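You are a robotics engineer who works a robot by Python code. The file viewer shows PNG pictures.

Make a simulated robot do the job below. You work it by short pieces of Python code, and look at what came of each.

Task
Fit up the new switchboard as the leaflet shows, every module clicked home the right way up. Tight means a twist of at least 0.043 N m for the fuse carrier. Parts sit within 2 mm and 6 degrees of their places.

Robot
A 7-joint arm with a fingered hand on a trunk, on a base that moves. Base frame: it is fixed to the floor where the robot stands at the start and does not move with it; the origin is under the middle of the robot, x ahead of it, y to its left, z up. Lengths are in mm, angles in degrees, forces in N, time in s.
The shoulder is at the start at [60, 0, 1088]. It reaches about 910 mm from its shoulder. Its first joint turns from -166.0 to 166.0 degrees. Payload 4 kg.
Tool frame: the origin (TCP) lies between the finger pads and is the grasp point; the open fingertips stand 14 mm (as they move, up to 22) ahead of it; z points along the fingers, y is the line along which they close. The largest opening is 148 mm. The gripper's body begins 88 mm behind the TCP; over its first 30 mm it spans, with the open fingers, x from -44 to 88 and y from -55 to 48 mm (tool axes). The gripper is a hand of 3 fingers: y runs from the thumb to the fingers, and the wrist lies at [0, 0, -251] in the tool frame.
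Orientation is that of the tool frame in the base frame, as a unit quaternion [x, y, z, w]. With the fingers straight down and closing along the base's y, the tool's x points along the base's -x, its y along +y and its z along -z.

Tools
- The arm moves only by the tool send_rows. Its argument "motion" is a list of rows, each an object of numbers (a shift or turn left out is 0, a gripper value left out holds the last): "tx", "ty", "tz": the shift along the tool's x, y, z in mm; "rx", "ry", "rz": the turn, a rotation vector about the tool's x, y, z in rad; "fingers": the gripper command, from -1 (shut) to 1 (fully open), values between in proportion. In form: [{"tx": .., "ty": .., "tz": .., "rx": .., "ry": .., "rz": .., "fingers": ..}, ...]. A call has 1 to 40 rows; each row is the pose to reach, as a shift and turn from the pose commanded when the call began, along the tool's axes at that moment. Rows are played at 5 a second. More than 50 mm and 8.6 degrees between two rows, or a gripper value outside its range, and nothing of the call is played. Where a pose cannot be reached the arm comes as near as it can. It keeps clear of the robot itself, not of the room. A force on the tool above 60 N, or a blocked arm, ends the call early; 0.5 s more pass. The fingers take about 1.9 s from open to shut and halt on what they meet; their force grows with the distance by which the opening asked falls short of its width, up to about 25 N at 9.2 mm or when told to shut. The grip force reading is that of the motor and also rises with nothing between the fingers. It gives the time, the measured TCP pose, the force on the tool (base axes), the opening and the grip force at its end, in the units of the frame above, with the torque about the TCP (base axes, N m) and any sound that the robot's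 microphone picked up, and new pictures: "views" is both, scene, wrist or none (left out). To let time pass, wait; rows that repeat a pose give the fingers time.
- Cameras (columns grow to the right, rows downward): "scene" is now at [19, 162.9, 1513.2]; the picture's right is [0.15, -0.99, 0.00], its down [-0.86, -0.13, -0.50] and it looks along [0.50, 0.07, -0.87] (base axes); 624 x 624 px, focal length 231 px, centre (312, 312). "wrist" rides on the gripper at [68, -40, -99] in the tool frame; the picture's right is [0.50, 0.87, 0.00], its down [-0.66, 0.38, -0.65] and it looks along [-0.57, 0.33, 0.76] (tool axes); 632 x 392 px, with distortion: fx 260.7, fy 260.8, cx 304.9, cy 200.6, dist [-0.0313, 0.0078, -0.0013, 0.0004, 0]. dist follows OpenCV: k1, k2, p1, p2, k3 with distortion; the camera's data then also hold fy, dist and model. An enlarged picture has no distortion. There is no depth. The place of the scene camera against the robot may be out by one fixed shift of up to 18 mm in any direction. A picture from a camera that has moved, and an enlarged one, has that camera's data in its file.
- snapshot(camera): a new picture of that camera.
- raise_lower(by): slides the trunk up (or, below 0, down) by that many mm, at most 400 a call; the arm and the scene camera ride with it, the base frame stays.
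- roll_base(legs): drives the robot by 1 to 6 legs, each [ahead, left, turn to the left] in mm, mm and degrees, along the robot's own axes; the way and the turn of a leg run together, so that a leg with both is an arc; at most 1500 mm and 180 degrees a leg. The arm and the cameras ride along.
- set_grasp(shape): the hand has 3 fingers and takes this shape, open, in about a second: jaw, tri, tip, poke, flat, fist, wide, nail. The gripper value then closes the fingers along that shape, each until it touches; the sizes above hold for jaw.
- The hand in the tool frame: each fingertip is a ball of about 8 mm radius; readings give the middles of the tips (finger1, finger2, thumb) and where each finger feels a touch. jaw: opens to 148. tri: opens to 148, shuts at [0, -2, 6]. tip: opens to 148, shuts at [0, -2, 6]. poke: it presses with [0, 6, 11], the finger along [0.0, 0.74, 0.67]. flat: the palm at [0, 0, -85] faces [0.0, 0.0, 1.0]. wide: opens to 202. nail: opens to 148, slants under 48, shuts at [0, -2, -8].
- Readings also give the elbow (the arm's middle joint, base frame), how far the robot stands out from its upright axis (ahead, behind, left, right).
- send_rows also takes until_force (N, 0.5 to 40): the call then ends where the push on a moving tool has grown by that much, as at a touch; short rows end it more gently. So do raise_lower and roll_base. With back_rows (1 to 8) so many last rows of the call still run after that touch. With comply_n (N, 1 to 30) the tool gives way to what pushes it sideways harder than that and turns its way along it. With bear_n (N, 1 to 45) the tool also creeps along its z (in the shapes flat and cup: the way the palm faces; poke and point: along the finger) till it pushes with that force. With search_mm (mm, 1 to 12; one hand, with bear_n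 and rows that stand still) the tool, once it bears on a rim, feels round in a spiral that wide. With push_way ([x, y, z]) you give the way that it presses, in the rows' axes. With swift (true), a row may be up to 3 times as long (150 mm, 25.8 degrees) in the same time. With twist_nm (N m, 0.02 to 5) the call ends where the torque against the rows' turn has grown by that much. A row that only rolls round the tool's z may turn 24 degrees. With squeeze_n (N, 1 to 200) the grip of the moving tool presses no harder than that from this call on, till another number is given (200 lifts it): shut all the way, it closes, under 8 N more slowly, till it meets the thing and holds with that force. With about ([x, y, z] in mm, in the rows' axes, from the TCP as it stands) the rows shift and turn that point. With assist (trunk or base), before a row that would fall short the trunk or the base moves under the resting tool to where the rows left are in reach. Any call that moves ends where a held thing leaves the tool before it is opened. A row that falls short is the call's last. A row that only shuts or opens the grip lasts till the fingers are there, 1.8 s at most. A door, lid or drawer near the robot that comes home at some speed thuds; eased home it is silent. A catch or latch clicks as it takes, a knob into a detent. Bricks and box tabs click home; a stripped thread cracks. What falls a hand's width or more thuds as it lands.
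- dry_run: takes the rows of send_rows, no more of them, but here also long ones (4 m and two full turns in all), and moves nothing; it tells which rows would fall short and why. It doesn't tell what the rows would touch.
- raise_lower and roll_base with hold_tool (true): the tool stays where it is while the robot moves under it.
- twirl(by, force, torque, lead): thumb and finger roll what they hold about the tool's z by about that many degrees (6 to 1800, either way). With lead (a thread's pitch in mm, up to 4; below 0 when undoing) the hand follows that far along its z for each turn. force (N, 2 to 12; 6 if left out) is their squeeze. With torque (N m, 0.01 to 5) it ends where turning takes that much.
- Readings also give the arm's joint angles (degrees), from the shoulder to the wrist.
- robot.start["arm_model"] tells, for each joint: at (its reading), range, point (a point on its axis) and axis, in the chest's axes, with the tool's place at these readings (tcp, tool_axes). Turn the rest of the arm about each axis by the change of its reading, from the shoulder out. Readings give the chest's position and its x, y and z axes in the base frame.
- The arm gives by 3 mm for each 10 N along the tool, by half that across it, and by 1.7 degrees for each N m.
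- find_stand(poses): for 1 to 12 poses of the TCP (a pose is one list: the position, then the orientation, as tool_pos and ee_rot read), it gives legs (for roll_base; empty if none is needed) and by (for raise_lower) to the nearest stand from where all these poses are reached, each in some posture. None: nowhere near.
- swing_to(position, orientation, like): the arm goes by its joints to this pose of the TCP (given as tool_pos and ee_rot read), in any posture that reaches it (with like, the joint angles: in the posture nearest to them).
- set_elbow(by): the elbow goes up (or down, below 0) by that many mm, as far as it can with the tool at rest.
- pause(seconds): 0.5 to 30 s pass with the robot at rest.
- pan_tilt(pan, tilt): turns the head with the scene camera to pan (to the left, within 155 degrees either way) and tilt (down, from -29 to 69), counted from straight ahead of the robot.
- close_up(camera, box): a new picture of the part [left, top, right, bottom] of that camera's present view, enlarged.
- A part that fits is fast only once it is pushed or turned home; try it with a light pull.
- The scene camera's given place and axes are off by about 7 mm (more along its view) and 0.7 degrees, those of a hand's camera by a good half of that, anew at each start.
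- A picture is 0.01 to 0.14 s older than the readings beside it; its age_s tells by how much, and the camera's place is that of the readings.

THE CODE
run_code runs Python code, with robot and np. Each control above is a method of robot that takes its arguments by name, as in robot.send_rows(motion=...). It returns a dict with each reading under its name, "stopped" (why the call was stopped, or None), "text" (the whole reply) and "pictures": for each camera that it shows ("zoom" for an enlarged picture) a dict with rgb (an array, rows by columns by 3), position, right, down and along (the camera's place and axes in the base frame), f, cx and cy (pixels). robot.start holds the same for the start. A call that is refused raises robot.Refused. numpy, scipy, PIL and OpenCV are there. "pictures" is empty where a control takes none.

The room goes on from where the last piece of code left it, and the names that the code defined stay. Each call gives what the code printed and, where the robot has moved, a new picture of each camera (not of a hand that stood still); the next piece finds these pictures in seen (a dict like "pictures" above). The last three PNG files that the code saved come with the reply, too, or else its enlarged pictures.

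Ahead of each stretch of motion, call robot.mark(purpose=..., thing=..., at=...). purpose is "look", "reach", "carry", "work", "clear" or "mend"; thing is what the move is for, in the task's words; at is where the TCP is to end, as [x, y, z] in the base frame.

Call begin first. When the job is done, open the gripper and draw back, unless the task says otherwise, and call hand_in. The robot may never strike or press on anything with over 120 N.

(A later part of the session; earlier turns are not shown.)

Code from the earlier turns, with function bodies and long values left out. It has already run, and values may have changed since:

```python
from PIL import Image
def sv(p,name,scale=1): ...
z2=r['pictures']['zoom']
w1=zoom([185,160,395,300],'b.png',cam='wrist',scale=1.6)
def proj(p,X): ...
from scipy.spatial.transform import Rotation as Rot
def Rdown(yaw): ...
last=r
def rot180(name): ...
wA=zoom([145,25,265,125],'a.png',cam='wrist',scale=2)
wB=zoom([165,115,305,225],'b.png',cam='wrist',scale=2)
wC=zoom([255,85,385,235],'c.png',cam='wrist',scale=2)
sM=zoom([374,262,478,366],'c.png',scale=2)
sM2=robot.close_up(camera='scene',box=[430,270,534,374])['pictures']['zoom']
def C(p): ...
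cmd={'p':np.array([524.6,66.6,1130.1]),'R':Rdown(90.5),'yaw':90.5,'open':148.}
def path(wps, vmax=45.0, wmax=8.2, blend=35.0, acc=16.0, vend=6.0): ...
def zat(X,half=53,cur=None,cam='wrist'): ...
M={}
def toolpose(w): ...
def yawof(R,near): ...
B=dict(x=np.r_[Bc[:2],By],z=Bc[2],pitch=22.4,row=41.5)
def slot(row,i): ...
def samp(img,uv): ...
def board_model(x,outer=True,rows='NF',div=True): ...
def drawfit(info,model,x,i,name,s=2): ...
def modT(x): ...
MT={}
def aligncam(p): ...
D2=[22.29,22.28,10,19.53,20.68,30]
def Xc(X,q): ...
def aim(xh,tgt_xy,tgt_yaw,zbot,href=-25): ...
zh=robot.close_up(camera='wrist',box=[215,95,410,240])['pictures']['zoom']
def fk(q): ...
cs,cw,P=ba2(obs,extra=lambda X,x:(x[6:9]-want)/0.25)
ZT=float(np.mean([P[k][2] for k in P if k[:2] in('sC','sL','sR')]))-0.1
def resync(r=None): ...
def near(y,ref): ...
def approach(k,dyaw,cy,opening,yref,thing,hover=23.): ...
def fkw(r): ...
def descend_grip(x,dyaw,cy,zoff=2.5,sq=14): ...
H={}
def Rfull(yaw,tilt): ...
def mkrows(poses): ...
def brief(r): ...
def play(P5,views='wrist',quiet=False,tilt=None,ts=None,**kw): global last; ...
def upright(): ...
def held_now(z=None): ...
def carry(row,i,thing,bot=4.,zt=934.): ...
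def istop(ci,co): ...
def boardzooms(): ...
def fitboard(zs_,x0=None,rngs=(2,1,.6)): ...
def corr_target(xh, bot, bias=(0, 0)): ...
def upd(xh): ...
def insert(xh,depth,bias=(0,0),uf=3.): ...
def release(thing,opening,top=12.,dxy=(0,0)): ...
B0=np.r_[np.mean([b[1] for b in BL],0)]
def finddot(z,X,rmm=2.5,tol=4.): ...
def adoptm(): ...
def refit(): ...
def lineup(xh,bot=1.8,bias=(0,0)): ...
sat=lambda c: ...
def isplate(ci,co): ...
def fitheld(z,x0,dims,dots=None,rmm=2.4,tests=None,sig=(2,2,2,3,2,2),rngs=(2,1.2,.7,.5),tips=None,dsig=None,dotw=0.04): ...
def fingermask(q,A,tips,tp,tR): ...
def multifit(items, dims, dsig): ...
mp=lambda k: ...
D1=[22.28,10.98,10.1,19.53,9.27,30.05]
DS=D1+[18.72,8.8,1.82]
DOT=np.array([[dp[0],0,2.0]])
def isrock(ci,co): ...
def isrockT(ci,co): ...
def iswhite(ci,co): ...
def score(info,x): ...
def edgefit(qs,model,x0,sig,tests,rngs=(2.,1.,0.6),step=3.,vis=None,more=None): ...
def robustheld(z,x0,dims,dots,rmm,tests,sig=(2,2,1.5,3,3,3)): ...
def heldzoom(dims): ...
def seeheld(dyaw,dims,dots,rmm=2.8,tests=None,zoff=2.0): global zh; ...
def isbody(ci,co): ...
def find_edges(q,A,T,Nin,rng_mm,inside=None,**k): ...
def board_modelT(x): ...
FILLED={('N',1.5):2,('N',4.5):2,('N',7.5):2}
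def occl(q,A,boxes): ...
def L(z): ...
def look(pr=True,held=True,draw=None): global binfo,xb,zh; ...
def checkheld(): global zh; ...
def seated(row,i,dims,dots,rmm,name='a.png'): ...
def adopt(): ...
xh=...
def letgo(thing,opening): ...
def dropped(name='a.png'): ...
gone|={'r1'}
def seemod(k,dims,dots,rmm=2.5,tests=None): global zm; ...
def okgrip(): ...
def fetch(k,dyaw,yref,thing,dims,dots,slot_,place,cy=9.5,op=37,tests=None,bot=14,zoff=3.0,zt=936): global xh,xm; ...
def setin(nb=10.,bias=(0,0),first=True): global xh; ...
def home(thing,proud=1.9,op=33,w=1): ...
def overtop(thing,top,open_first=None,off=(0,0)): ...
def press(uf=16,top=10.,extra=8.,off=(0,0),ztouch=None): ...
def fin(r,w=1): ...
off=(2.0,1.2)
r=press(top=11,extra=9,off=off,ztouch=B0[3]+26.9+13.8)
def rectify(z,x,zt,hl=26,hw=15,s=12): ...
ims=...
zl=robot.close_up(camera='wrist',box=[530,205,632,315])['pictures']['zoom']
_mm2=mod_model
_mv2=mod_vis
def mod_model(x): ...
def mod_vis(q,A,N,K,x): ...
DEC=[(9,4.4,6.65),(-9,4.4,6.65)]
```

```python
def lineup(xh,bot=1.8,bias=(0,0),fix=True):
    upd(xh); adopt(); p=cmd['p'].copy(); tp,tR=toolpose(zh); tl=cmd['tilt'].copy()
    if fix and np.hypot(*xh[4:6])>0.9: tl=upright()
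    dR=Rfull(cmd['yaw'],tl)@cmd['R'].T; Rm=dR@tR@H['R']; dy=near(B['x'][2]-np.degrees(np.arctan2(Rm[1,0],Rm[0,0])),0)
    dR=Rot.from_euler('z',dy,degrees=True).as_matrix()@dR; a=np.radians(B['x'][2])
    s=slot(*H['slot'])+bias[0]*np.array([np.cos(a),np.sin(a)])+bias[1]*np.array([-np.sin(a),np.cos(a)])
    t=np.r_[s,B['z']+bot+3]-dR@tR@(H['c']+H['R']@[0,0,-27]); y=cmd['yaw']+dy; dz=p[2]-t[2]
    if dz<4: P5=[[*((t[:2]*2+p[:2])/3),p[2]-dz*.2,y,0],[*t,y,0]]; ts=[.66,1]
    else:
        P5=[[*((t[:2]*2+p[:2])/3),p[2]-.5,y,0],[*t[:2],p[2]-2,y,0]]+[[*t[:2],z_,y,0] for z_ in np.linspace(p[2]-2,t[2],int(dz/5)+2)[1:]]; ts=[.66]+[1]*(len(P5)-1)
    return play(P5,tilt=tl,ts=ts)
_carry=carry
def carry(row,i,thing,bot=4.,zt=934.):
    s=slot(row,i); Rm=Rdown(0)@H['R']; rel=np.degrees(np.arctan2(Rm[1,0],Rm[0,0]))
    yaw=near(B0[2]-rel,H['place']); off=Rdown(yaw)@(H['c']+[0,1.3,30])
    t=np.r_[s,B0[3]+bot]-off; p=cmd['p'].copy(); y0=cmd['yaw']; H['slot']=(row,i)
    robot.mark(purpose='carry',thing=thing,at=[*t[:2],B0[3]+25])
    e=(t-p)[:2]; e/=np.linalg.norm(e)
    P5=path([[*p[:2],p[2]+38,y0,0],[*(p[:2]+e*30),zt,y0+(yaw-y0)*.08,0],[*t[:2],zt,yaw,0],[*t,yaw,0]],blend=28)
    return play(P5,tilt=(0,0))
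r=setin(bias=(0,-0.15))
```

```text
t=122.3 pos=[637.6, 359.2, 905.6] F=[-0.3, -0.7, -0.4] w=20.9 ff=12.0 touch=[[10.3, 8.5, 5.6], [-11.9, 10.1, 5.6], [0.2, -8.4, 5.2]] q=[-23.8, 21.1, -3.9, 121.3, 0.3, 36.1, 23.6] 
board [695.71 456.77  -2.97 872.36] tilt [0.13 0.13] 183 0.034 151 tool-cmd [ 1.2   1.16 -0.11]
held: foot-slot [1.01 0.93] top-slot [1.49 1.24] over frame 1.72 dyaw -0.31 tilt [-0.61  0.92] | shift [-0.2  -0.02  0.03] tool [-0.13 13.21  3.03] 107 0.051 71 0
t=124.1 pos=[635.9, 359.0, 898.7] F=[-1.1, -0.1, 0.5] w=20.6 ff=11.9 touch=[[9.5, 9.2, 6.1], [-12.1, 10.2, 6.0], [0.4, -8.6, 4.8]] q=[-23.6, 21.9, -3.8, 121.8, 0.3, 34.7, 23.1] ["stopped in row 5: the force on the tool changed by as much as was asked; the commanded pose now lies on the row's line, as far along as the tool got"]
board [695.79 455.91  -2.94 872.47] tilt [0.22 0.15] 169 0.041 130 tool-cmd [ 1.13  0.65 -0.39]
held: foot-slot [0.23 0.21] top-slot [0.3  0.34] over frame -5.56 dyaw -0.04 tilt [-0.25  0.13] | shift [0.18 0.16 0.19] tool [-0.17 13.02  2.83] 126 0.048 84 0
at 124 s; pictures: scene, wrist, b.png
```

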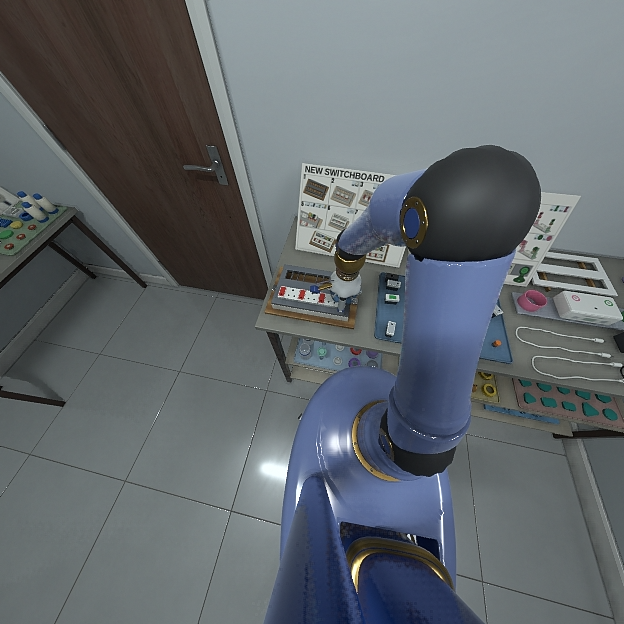

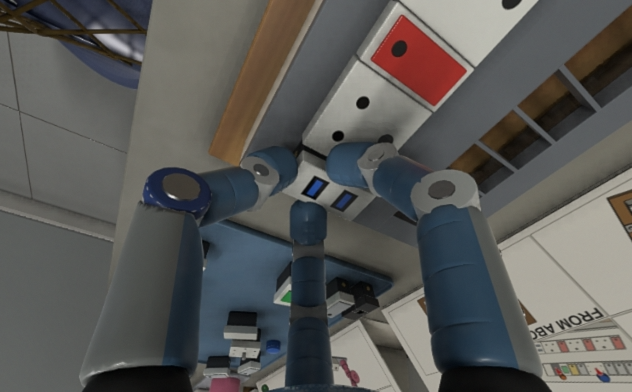

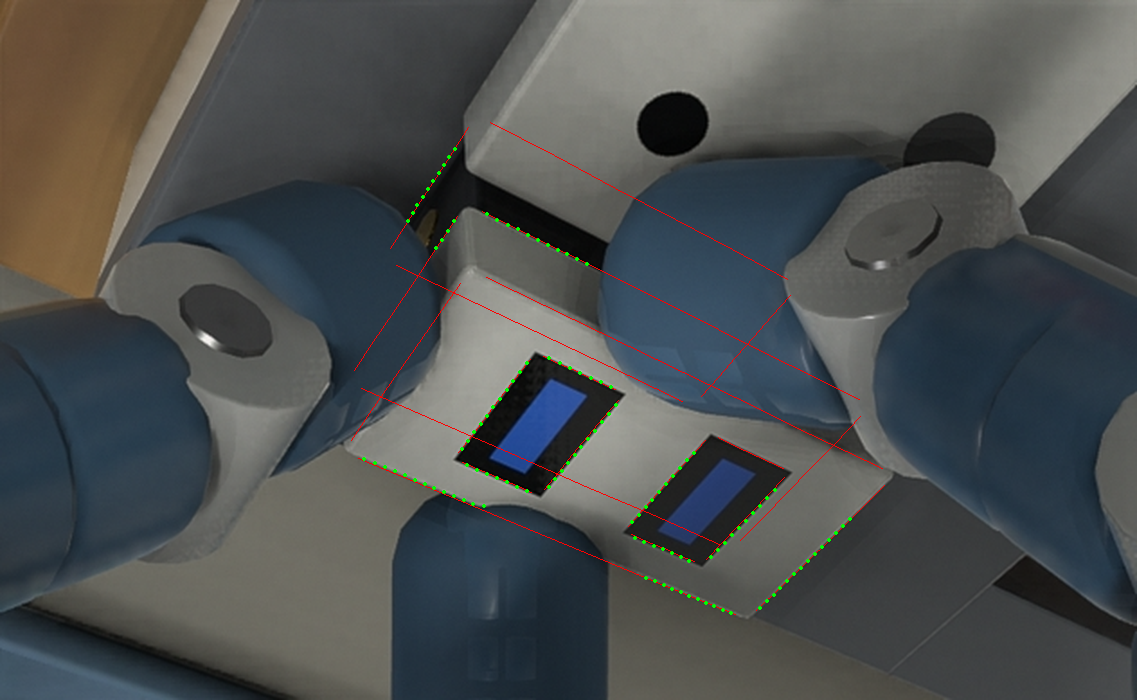

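```python
def dropped(name='c.png'):
    tp,tR=look(held=False,pr=False); c=np.r_[slot(*H['slot']),B['z']]; z=L(zat(c+[0,0,18],85)); best=None; cc,RR=held_now(); h0=cc[2]-c[2]
    for h,ty in ((h0,0),(h0,3),(h0,-3),(h0-2,0),(20,0),(16,0),(12,0)):
        try: x,info=fitheld(z,[c[0]+ty*.5,c[1],c[2]+h,B['x'][2],0,ty],H['dims'],None,H['rmm'],tests=H['tests'],sig=(.7,.7,2,.7,2,2),rngs=(1.3,.8,.5,.4),tips=last['fingertips'])
        except ValueError: continue
        if best is None or info['score']>best[1]['score']: best=(x,info)
    x,info=best; print('let go: off',x[:3]-c,'dyaw %.2f'%(x[3]-B['x'][2]),'tilt',x[4:6],info['n'],round(info['score'])); drawfit(info,mod_model,x,0,name,1.4); return x[:3]-c,info['score']
def home(thing,proud=1.9,op=32,w=1):
    letgo(thing,op); o,sc=dropped(); assert sc>60 and np.abs(o[:2]).max()<4
    off=o[:2]*0.85 if np.hypot(*o[:2])>0.8 else np.zeros(2)
    overtop(thing,o[2]+proud+.5,None,off)
    r=press(top=10+proud/2,extra=9,off=off,ztouch=(B0[3]+o[2]+proud+13.8) if (off.any() and o[2]>17) else None)
    return fin(r,w)
ok=home('USB module',proud=0)
```

```text
t=125.2 pos=[636.0, 358.9, 898.6] F=[-1.0, 0.5, -0.7] w=30.3 ff=0.0 touch=None q=[-23.6, 22.0, -3.8, 121.8, 0.3, 34.7, 23.0] 
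let go: off [ 0.2   0.38 24.41] dyaw 0.00 tilt [-0.04 -0.1 ] 179 128
t=127.7 pos=[648.9, 356.6, 914.9] F=[-0.1, -0.2, 0.0] w=0.0 ff=12.1 touch=None q=[-21.7, 22.1, -3.3, 117.6, 1.6, 40.2, 20.6] 
t=130.0 pos=[650.7, 358.0, 895.3] F=[-0.1, 0.3, 2.6] w=0.0 ff=11.5 touch=None q=[-21.5, 24.5, -3.1, 118.2, 1.8, 37.2, 20.5] ['heard: snap', "stopped in row 8: the force on the tool changed by as much as was asked; the commanded pose now lies on the row's line, as far along as the tool got"]
board [695.63 456.93  -2.91 871.84] tilt [0.28 0.19] 187 0.03 160 tool-cmd [ 0.14  0.25 -0.05]
tool over frame 23.43 SNAP
at 130 s; pictures: scene, wrist, c.png, a.png
```

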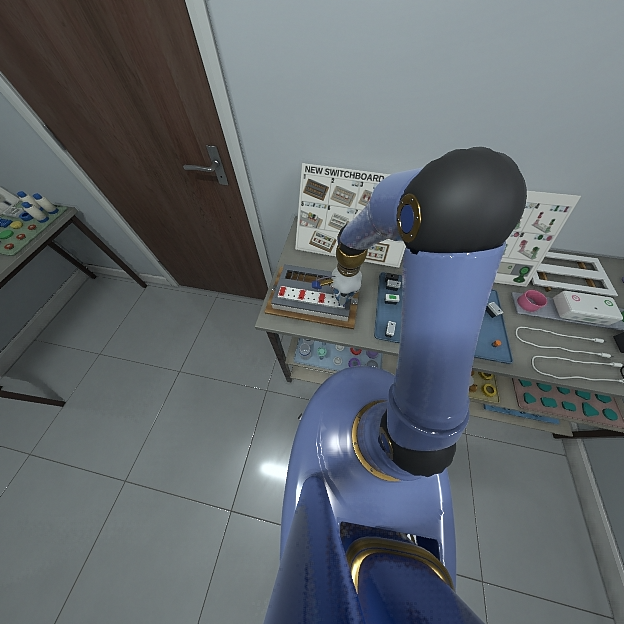

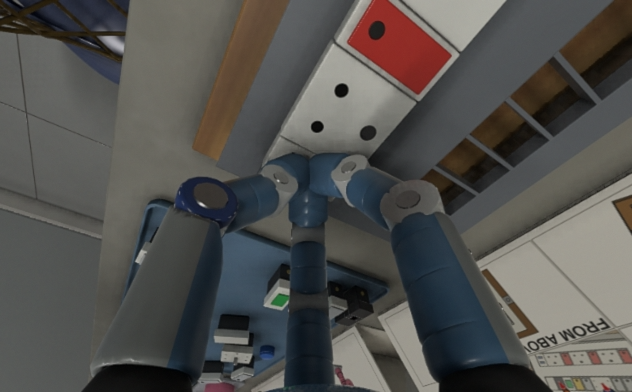

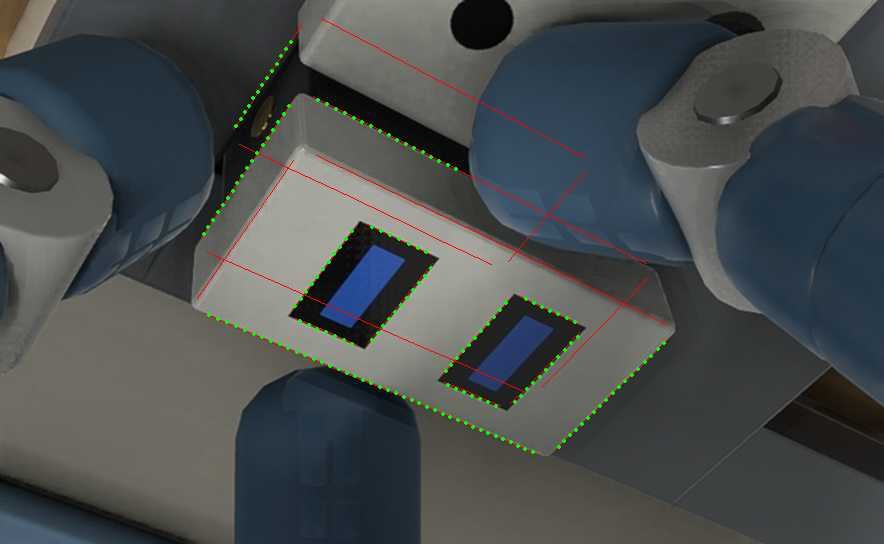

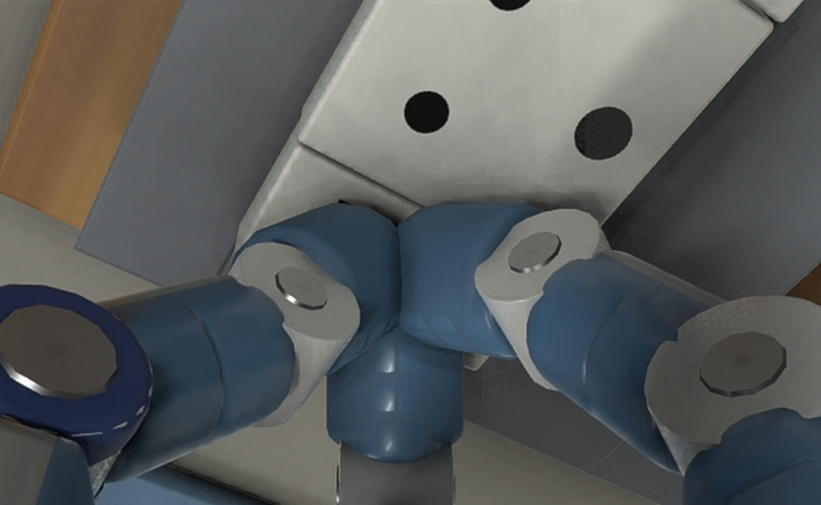

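```python
DEC=[]
MG=dict(MT)
def isgreyT(ci,co): return ci.min()>45 and sat(ci)<0.3 and sat(co)<0.3 and co.min()>55 and (ci[2]-ci[0])/ci.mean()>(co[2]-co[0])/co.mean()+0.03
def isgreyB(ci,co): return ci.min()>30 and sat(ci)<0.3 and sat(co)<0.3 and (ci[2]-ci[0])/ci.mean()>(co[2]-co[0])/co.mean()+0.03
def iswhiteG(ci,co): return iswhite(ci,co) and ci[2]<ci[0]*1.07
for k in range(4): MG.update({'rt%d'%k:isgreyT,'rb%d'%k:isgreyB,'top%d'%k:iswhiteG})
for k,zs_ in [('gR',(z2,sM2,w1)),('g3',(z2,sM2,w1)),('g1',(sM,wC)),('g2',(sM,wB))]:
    for z in zs_:
        try:
            x,info=edgefit([C(z)],mod_model,np.r_[M[k]['x'][:2],ZT,M[k]['x'][2],0,0,D1],[2,2,0,4,0,0]+[0]*6,MT,rngs=(2.5,1.5,1,.6),step=1.0,vis=mod_vis); print(k,x[:4],info['n'],round(info['score']),M[k]['x'],P[k])
        except ValueError: print(k,'none')
```

```text
gR [ 716.1  -151.55  858.15   29.66] 165 101 [ 717.82 -149.83   33.56] [ 705.77 -157.78  860.47]
gR [ 716.63 -151.88  858.15   29.81] 146 71 [ 717.82 -149.83   33.56] [ 705.77 -157.78  860.47]
gR [ 717.14 -153.03  858.15   29.57] 164 102 [ 717.82 -149.83   33.56] [ 705.77 -157.78  860.47]
g3 [761.79 -98.86 858.15  77.96] 136 86 [763.47 -99.73  81.25] [ 759.6  -110.72  860.03]
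g3 [762.1  -98.94 858.15  78.02] 165 107 [763.47 -99.73  81.25] [ 759.6  -110.72  860.03]
g3 [ 762.62 -100.24  858.15   77.83] 152 70 [763.47 -99.73  81.25] [ 759.6  -110.72  860.03]
g1 [590.38 193.01 858.15 170.79] 162 101 [589.88 193.29 170.1 ] [602.21 191.06 860.12]
g1 [590.2  192.61 858.15 170.75] 161 91 [589.88 193.29 170.1 ] [602.21 191.06 860.12]
g2 [770.68 180.58 858.15  84.47] 169 113 [770.28 181.09  84.88] [769.66 168.48 859.78]
g2 [770.43 179.84 858.15  84.36] 167 135 [770.28 181.09  84.88] [769.66 168.48 859.78]
at 130 s; pictures: none, as the robot has not moved
```

```python
M['gR']['x']=np.array([716.4,-151.9,29.7]); M['g3']['x']=np.array([762.,-99.1,78.]); M['g1']['x']=np.array([590.3,192.8,170.8]); M['g2']['x']=np.array([770.5,180.2,84.4])
fetch('gR',0,30,'grey switch module',DS,DOT,('F',5),0,cy=10.5,zoff=3.3,tests=MG,bot=5)
```

```text
t=133.4 pos=[706.8, -157.7, 883.2] F=[-0.2, -0.2, -0.5] w=38.4 ff=0.0 touch=None q=[41.1, 51.3, -1.6, 70.3, 1.5, 58.7, -72.2] 
gR seen [ 716.88 -152.08  858.76   29.7 ] map [ 716.4 -151.9   29.7] 214 0.067 132 1 tool-cmd [-0.15 -0.41 -0.09]
t=135.7 pos=[708.3, -157.5, 861.9] F=[-0.1, -0.1, -0.3] w=23.1 ff=11.8 touch=[[9.8, 9.4, 4.9], [-11.8, 8.8, 4.7], [-0.3, -9.0, 5.5]] q=[41.0, 53.3, -1.6, 70.4, 1.5, 56.6, -72.1] 
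   move err (fk) [ 0.55 -0.28  0.72]
held: in tool [-0.53 12.35  2.94] yaw rel -1.11 tilt [-0.59  0.74] 132 0.031 106 1
t=139.8 pos=[723.3, 444.4, 910.0] F=[0.1, 0.9, -0.5] w=21.8 ff=12.2 touch=[[9.7, 9.8, 4.9], [-11.9, 9.4, 4.6], [0.6, -8.6, 4.6]] q=[-25.7, 36.3, -0.5, 93.4, 0.5, 50.3, 27.2] 
board [696.75 456.46  -2.8  872.57] tilt [0.11 0.  ] 324 0.044 241 tool-cmd [-0.94  0.84  0.61]
held: foot-slot [-1.45  0.83] top-slot [-0.72  0.98] over frame 5.44 dyaw 0.85 tilt [-0.29  1.41] | shift [ 1.3   0.17 -0.17] tool [-0.42 13.87  3.12] 125 0.026 100 1
at 140 s; pictures: scene, wrist, a.png, b.png
```

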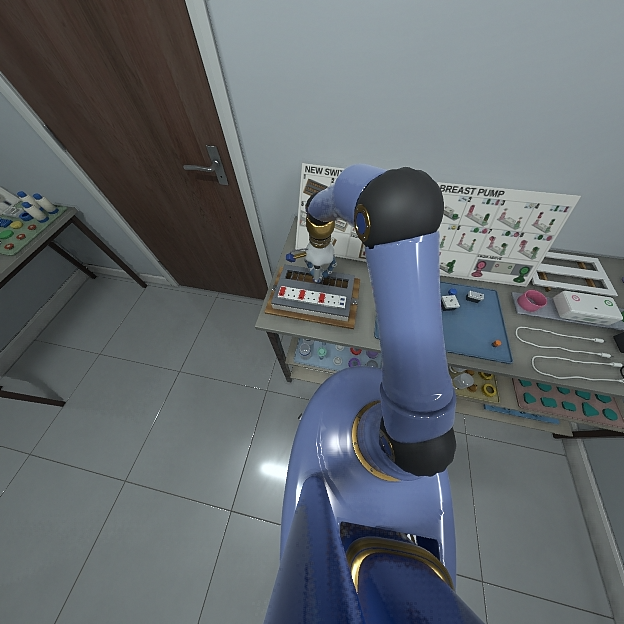

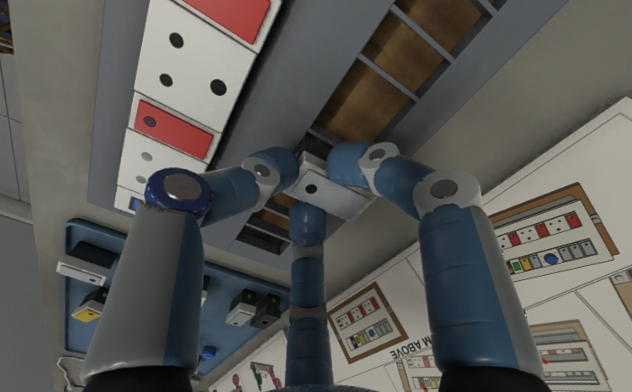

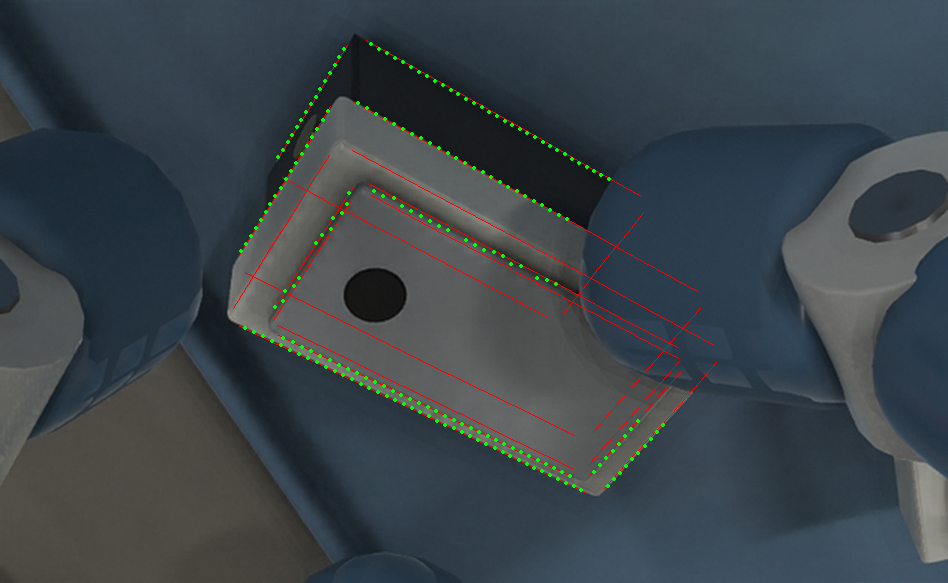

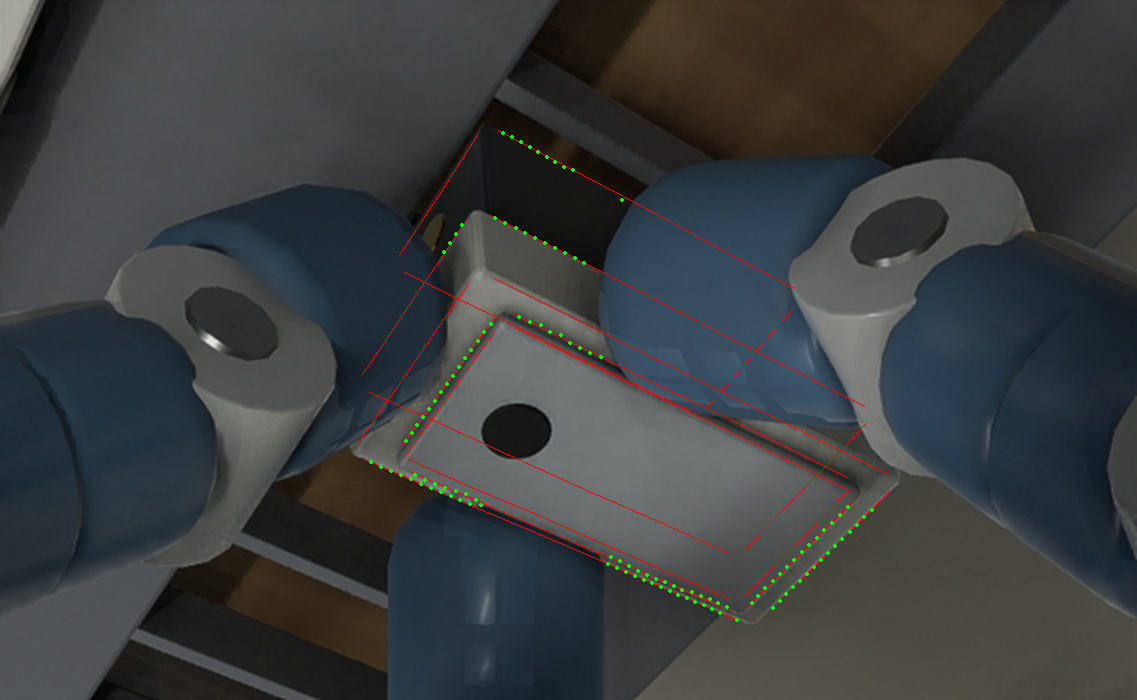

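```python
def setin(nb=10.,bias=(0,0),first=True,uf=3.5):
    global xh
    if first: lineup(xh,1.8,bias); look(); xh=checkheld()
    if np.abs(H['err']).max()>1.3 and H['bot']>0.3: lineup(xh,1.2,bias,fix=False); look(); xh=checkheld()
    assert np.abs(H['err']).max()<1.5 and H['bot']>-1.5
    depth=min(14,30+H['c'][2]-(nb+15.4)); r=insert(xh,depth,bias,uf); look(); xh=checkheld(); return r
r=setin(nb=0,uf=5)
assert H['bot']<-3.5
ok=home('grey switch module')
```

```text
t=140.7 pos=[724.0, 442.9, 905.6] F=[0.2, -0.4, -1.5] w=21.8 ff=11.8 touch=[[9.5, 9.0, 5.4], [-12.5, 10.0, 5.4], [-0.9, -9.2, 6.0]] q=[-26.1, 36.1, -0.9, 94.8, 0.4, 47.8, 28.1] 
board [696.01 456.43  -2.81 872.61] tilt [ 0.03 -0.01] 315 0.042 237 tool-cmd [ 0.48  0.13 -1.26]
held: foot-slot [0.33 0.23] top-slot [0.45 0.25] over frame 0.63 dyaw -0.01 tilt [-0.04  0.25] | shift [-0.11  0.11  0.11] tool [-0.35 13.82  3.  ] 125 0.035 98 1
t=142.6 pos=[724.9, 443.5, 896.8] F=[0.1, -0.9, -2.2] w=21.8 ff=11.8 touch=[[10.4, 9.6, 4.7], [-11.3, 9.9, 4.9], [-0.1, -8.7, 5.3]] q=[-26.1, 37.0, -0.9, 95.2, 0.4, 46.6, 28.1] ["stopped in row 6: the force on the tool changed by as much as was asked; the commanded pose now lies on the row's line, as far along as the tool got"]
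board [695.97 455.87  -2.9  871.77] tilt [ 0.14 -0.06] 324 0.043 247 tool-cmd [ 0.43  1.18 -0.43]
held: foot-slot [0.2  0.02] top-slot [ 0.57 -0.3 ] over frame -8.92 dyaw -0.44 tilt [0.6  0.69] | shift [-0.11 -0.02 -0.3 ] tool [-0.67 13.93  3.31] 110 0.039 85 1
t=144.0 pos=[724.0, 443.9, 896.1] F=[0.5, -0.8, 1.3] w=31.1 ff=0.0 touch=None q=[-26.1, 36.9, -0.9, 95.2, 0.4, 46.7, 28.1] 
let go: off [ 1.17 -0.34 21.14] dyaw -0.57 tilt [0.94 1.84] 184 151
t=146.4 pos=[739.0, 443.8, 912.2] F=[0.5, 0.2, 0.4] w=0.0 ff=12.0 touch=None q=[-24.9, 37.8, -0.8, 90.1, 0.7, 52.0, 26.9] 
t=148.9 pos=[737.4, 443.7, 896.6] F=[-0.2, 0.1, 1.9] w=0.0 ff=12.7 touch=None q=[-25.0, 39.2, -0.7, 90.7, 0.7, 50.1, 27.0] ['heard: snap', "stopped in row 9: the force on the tool changed by as much as was asked; the commanded pose now lies on the row's line, as far along as the tool got"]
board [696.51 457.65  -2.92 871.96] tilt [ 0.1  -0.02] 257 0.038 208 tool-cmd [ 0.38 -0.23  0.37]
tool over frame 25.68 SNAP
at 149 s; pictures: scene, wrist, b.png, c.png, a.png
```

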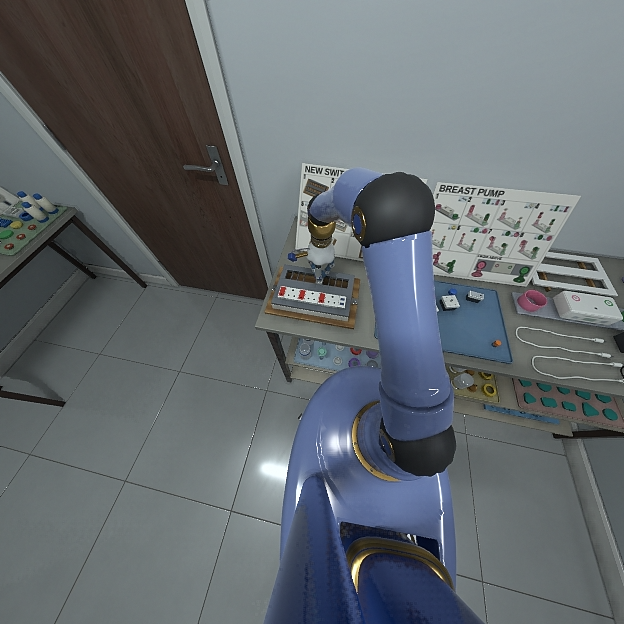

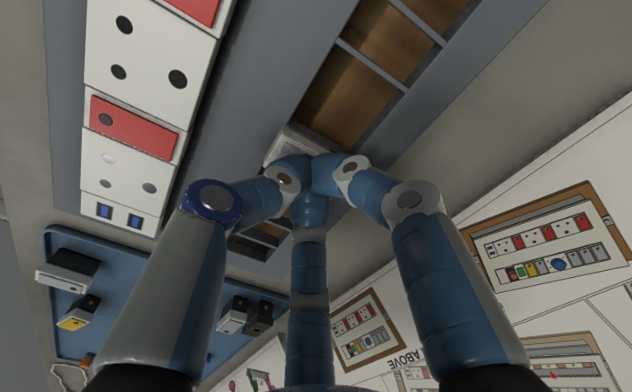

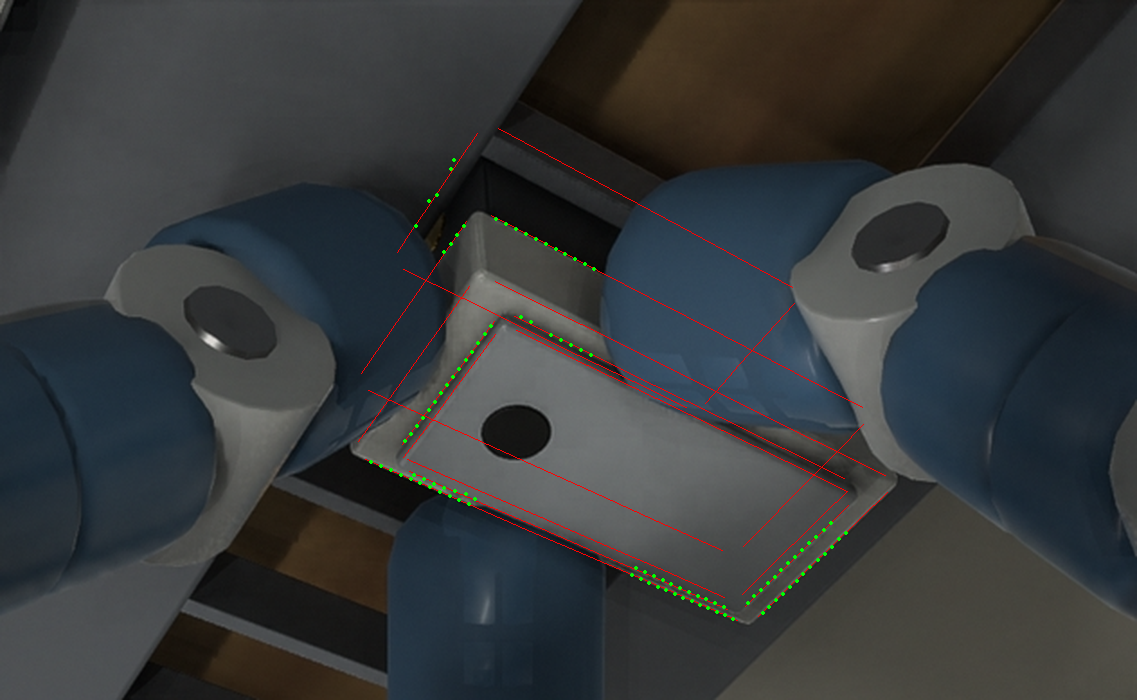

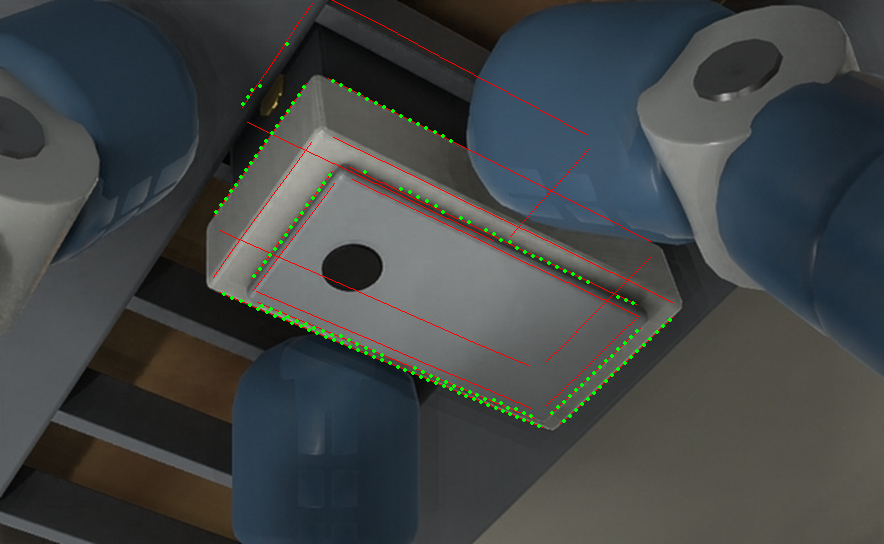

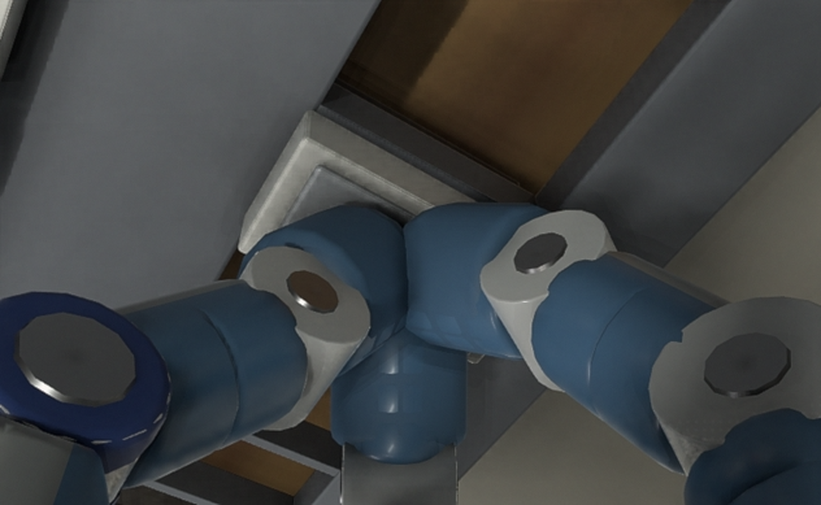

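```python
KD=np.array([[17.9*np.cos(np.radians(a)),17.9*np.sin(np.radians(a)),.1] for a in (0,60,-60,120,-120)])
kc=(P['k1']+P['k4']+P['k2']+P['k3'])/4; print(kc,M['reg']['x'],np.degrees(np.arctan2(*(P['k0']-kc)[1::-1])),[np.linalg.norm((P['k%d'%i]-kc)[:2]) for i in range(5)])
M['reg']['x'][:2]=kc[:2]
approach('reg',-90,4,66,13,'fan regulator module',hover=28); xm=seemod('reg',D2,KD,1.4)
zsh=zat(np.r_[xm[:2],xm[2]+5],50); sv(zsh,'c.png',1.5)
```

```text
[722.7   -8.22 857.94] [721.98  -7.67 102.85] 102.85715718690362 [np.float64(17.964448509946614), np.float64(18.03230617420646), np.float64(18.092411732831035), np.float64(17.991798981737904), np.float64(18.06735448383006)]
t=151.9 pos=[718.1, -9.4, 887.0] F=[-0.6, 0.4, -0.5] w=65.2 ff=0.1 touch=None q=[27.5, 39.0, -1.2, 93.2, 1.0, 48.0, -41.6] 
reg seen [722.29  -7.59 857.24 103.07] map [722.7   -8.22 102.85] 235 0.02 225 5 tool-cmd [-0.61  0.01 -1.79]
at 152 s; pictures: scene, wrist, a.png, c.png
```

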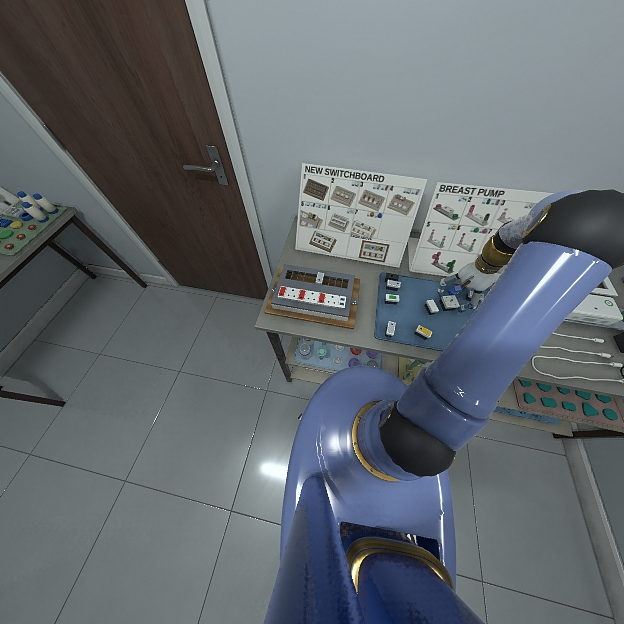

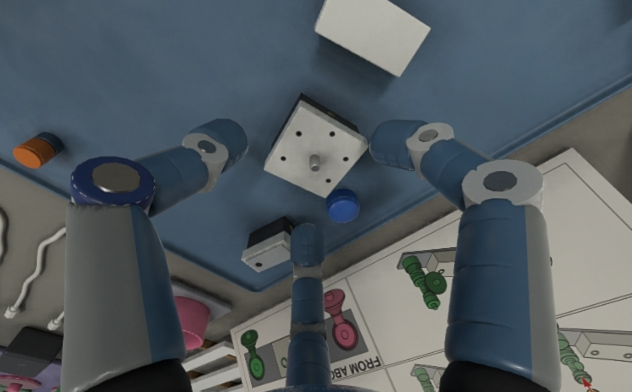

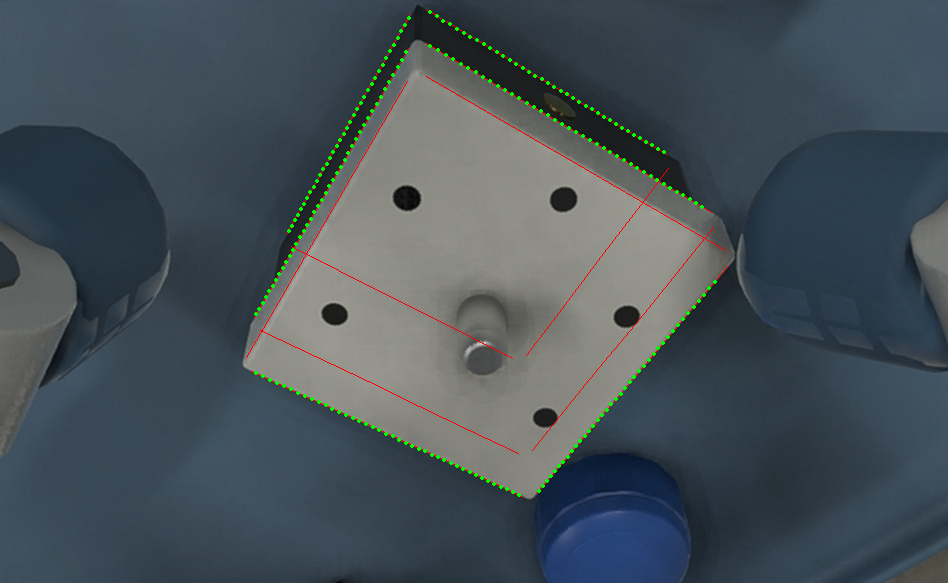

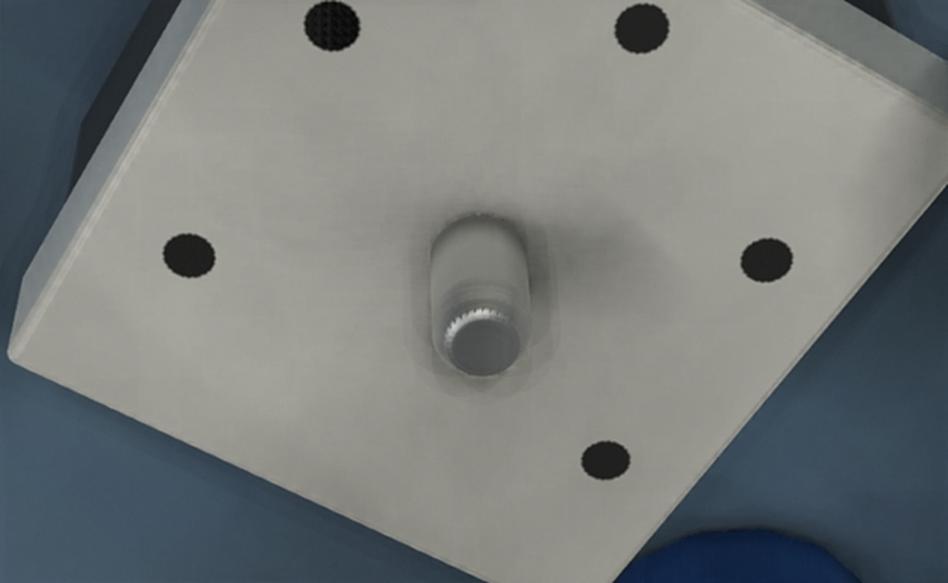

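```python
KD=np.array([[18*np.cos(np.radians(a)),18*np.sin(np.radians(a)),.1] for a in (0,60,-60,120,-120)])
zkn=zat([756,-33,836],45)
adoptm(); descend_grip(xm,-90,4,zoff=2.6,sq=14); assert okgrip()
xh=seeheld(-90,D2,KD,1.4); assert abs(xh[4])<5 and abs(xh[5])<5
gone.add('reg'); H['place']=-90
carry('F',3.5,'fan regulator module',bot=16,zt=936); look(); xh=checkheld()
```

```text
t=154.7 pos=[717.0, -10.0, 860.3] F=[-0.8, -0.1, 0.1] w=40.5 ff=14.5 touch=[[22.2, 15.5, 5.0], [-22.3, 15.0, 5.4], [-0.3, -16.8, 4.6]] q=[27.5, 41.7, -1.2, 93.8, 0.9, 44.5, -41.5] 
   move err (fk) [-0.12 -1.43  0.55]
held: in tool [0.38 6.26 2.11] yaw rel 89.59 tilt [-0.29  0.06] 159 0.019 151 5
t=158.7 pos=[738.9, 482.7, 919.0] F=[-0.1, -0.8, 0.2] w=39.7 ff=14.1 touch=[[21.7, 15.1, 7.0], [-21.9, 15.4, 4.6], [0.6, -13.6, 5.1]] q=[-40.2, 41.5, -18.1, 84.1, 14.3, 56.8, 111.7] 
board [696.74 456.43  -2.86 873.26] tilt [-0.11 -0.28] 452 0.05 310 tool-cmd [-0.09 -0.76  0.26]
held: foot-slot [-0.36 -0.43] top-slot [-0.03 -1.39] over frame 16.58 dyaw -0.17 tilt [1.85 0.64] | shift [-0.   -1.01  0.32] tool [0.5  8.19 1.81] 146 0.012 139 5
at 159 s; pictures: scene, wrist, b.png
```

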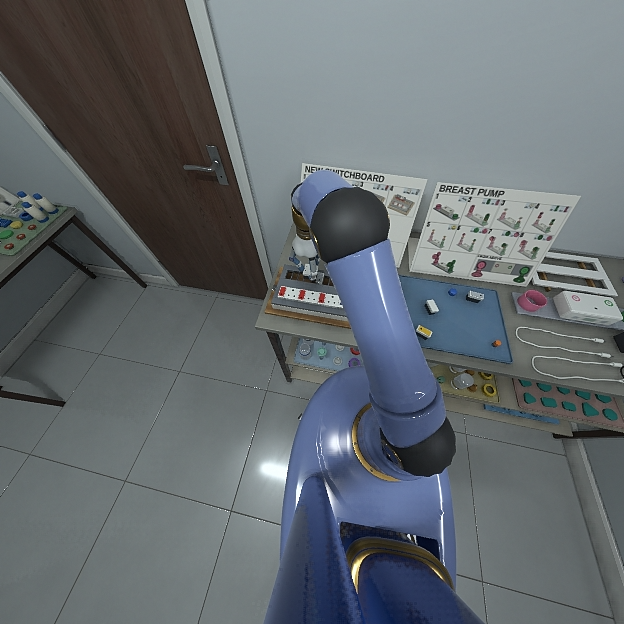

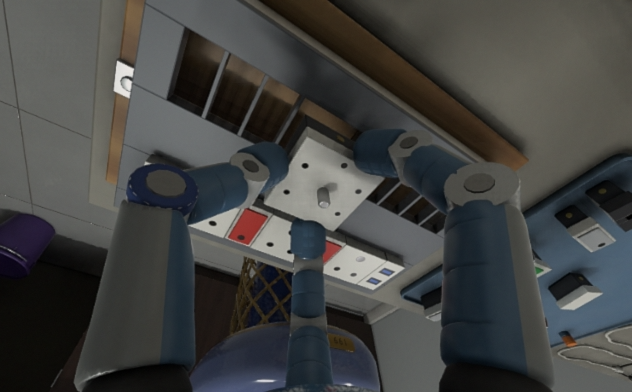

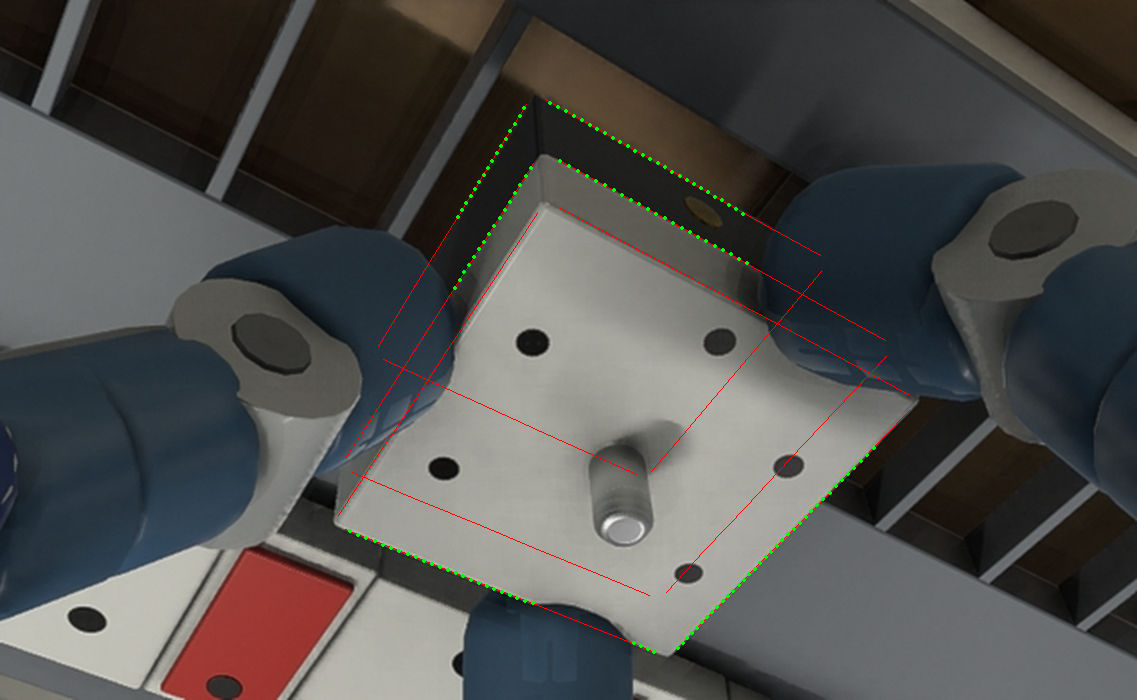

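```python
r=setin(nb=0,bias=(0,0.25),uf=5)
```

```text
t=160.3 pos=[739.5, 484.4, 906.3] F=[-0.4, -0.6, -0.5] w=40.6 ff=13.9 touch=[[22.9, 16.4, 4.8], [-22.1, 16.7, 4.6], [0.0, -14.5, 4.2]] q=[-41.3, 43.5, -18.5, 83.5, 13.3, 56.0, 112.7] 
board [696.4  457.56  -2.79 872.59] tilt [-0.04 -0.11] 365 0.044 255 tool-cmd [0.22 0.37 0.32]
held: foot-slot [0.21 0.75] top-slot [0.4  0.56] over frame 1.98 dyaw 0.21 tilt [0.36 0.36] | shift [-0.17  0.1  -0.13] tool [0.4  8.26 1.95] 118 0.018 109 5
t=161.8 pos=[741.1, 484.5, 889.2] F=[-1.0, 0.8, -1.2] w=38.4 ff=13.8 touch=[[21.9, 17.6, 5.6], [-23.4, 17.0, 4.4], [0.0, -13.8, 5.6]] q=[-41.0, 44.9, -18.1, 84.0, 13.8, 54.1, 112.4] 
board [695.28 457.25  -2.88 870.56] tilt [ 0.01 -0.07] 246 0.045 174 tool-cmd [ 0.35 -0.08 -0.16]
held: foot-slot [-2.56 -1.31] top-slot [-0.37 -1.01] over frame -16.57 dyaw -0.20 tilt [-0.58  4.19] | shift [-2.93 -1.49 -2.41] tool [-0.49  9.22  4.47] 126 0.026 96 5
at 162 s; pictures: scene, wrist, b.png
```

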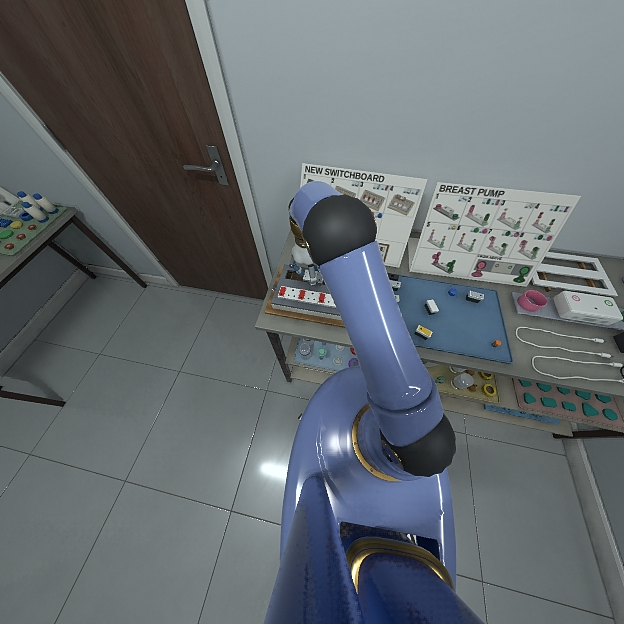

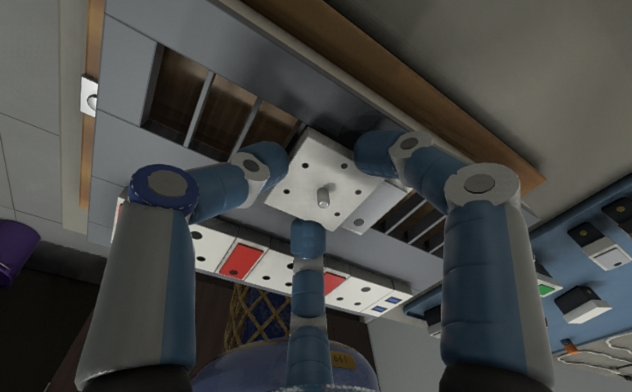

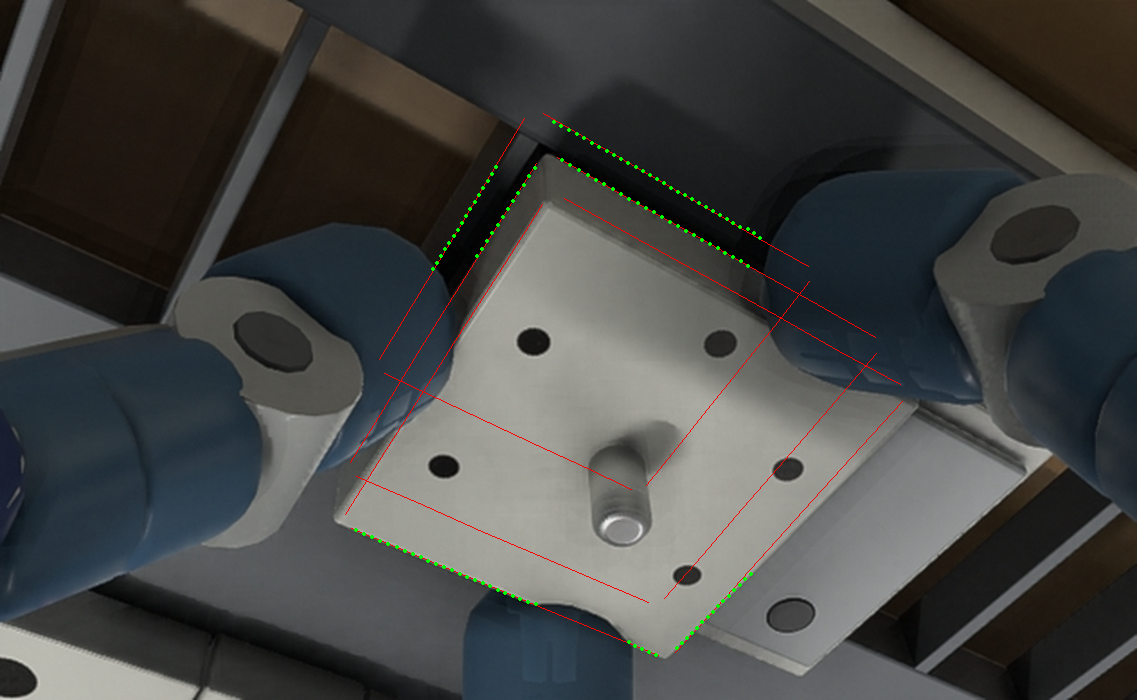

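```python
adopt(); p=cmd['p'].copy(); y=cmd['yaw']; xy=slot('F',3.5); zc=B0[3]+16+14.5+3
robot.mark(purpose='work',thing='fan regulator module',at=[*xy,B0[3]+24])
P5=[[*p,y,52],[*p[:2],p[2]+(zc-p[2])*.45,y,52],[*((p[:2]*2+xy)/3),zc,y,52],[*xy,zc,y,34],[*xy,zc,y,15]]
r=play(P5,tilt=(0,0),ts=[0,.2,.6,1,1])
tp,tR=look(held=False); adopt(); print(last['fingertips'],tp[:2]-xy)
p=cmd['p'].copy(); zc=B0[3]+23.8
r=play([[*xy,z_,y,15] for z_ in list(np.linspace(p[2],zc+2,3)[1:])+list(np.arange(zc-.5,zc-9,-2.5))],until_force=16)
if r['stopped']: resync()
print(last['fingertips']); ok=fin(r,2)
```

```text
t=165.5 pos=[739.9, 476.9, 906.5] F=[-0.5, -0.2, 0.5] w=13.6 ff=0.0 touch=None q=[-39.6, 42.1, -17.7, 85.6, 14.6, 54.6, 110.6] 
board [695.5  457.51  -2.88 871.71] tilt [ 0.12 -0.19] 337 0.053 216 tool-cmd [-0.01  0.85  1.45]
[[12.3, 7.3, 5.5], [-11.9, 6.7, 6.4], [-0.4, -14.9, 5.8]] [-0.01  0.85]
t=167.4 pos=[740.5, 475.9, 895.0] F=[-0.5, 0.1, 3.1] w=15.9 ff=0.1 touch=[None, [-11.1, 8.7, 14.7], [1.4, -16.9, 15.4]] q=[-39.3, 43.1, -17.5, 86.0, 15.0, 53.2, 110.1] ['heard: snap', "stopped in row 6: the force on the tool changed by as much as was asked; the commanded pose now lies on the row's line, as far along as the tool got"]
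[[14.5, 7.7, 6.3], [-13.5, 6.9, 5.9], [0.0, -16.1, 5.6]]
board [697.   457.8   -2.88 872.28] tilt [ 0.06 -0.11] 266 0.037 202 tool-cmd [-0.25  0.17 -0.04]
tool over frame 23.57 SNAP
at 167 s; pictures: scene, wrist, a.png
```

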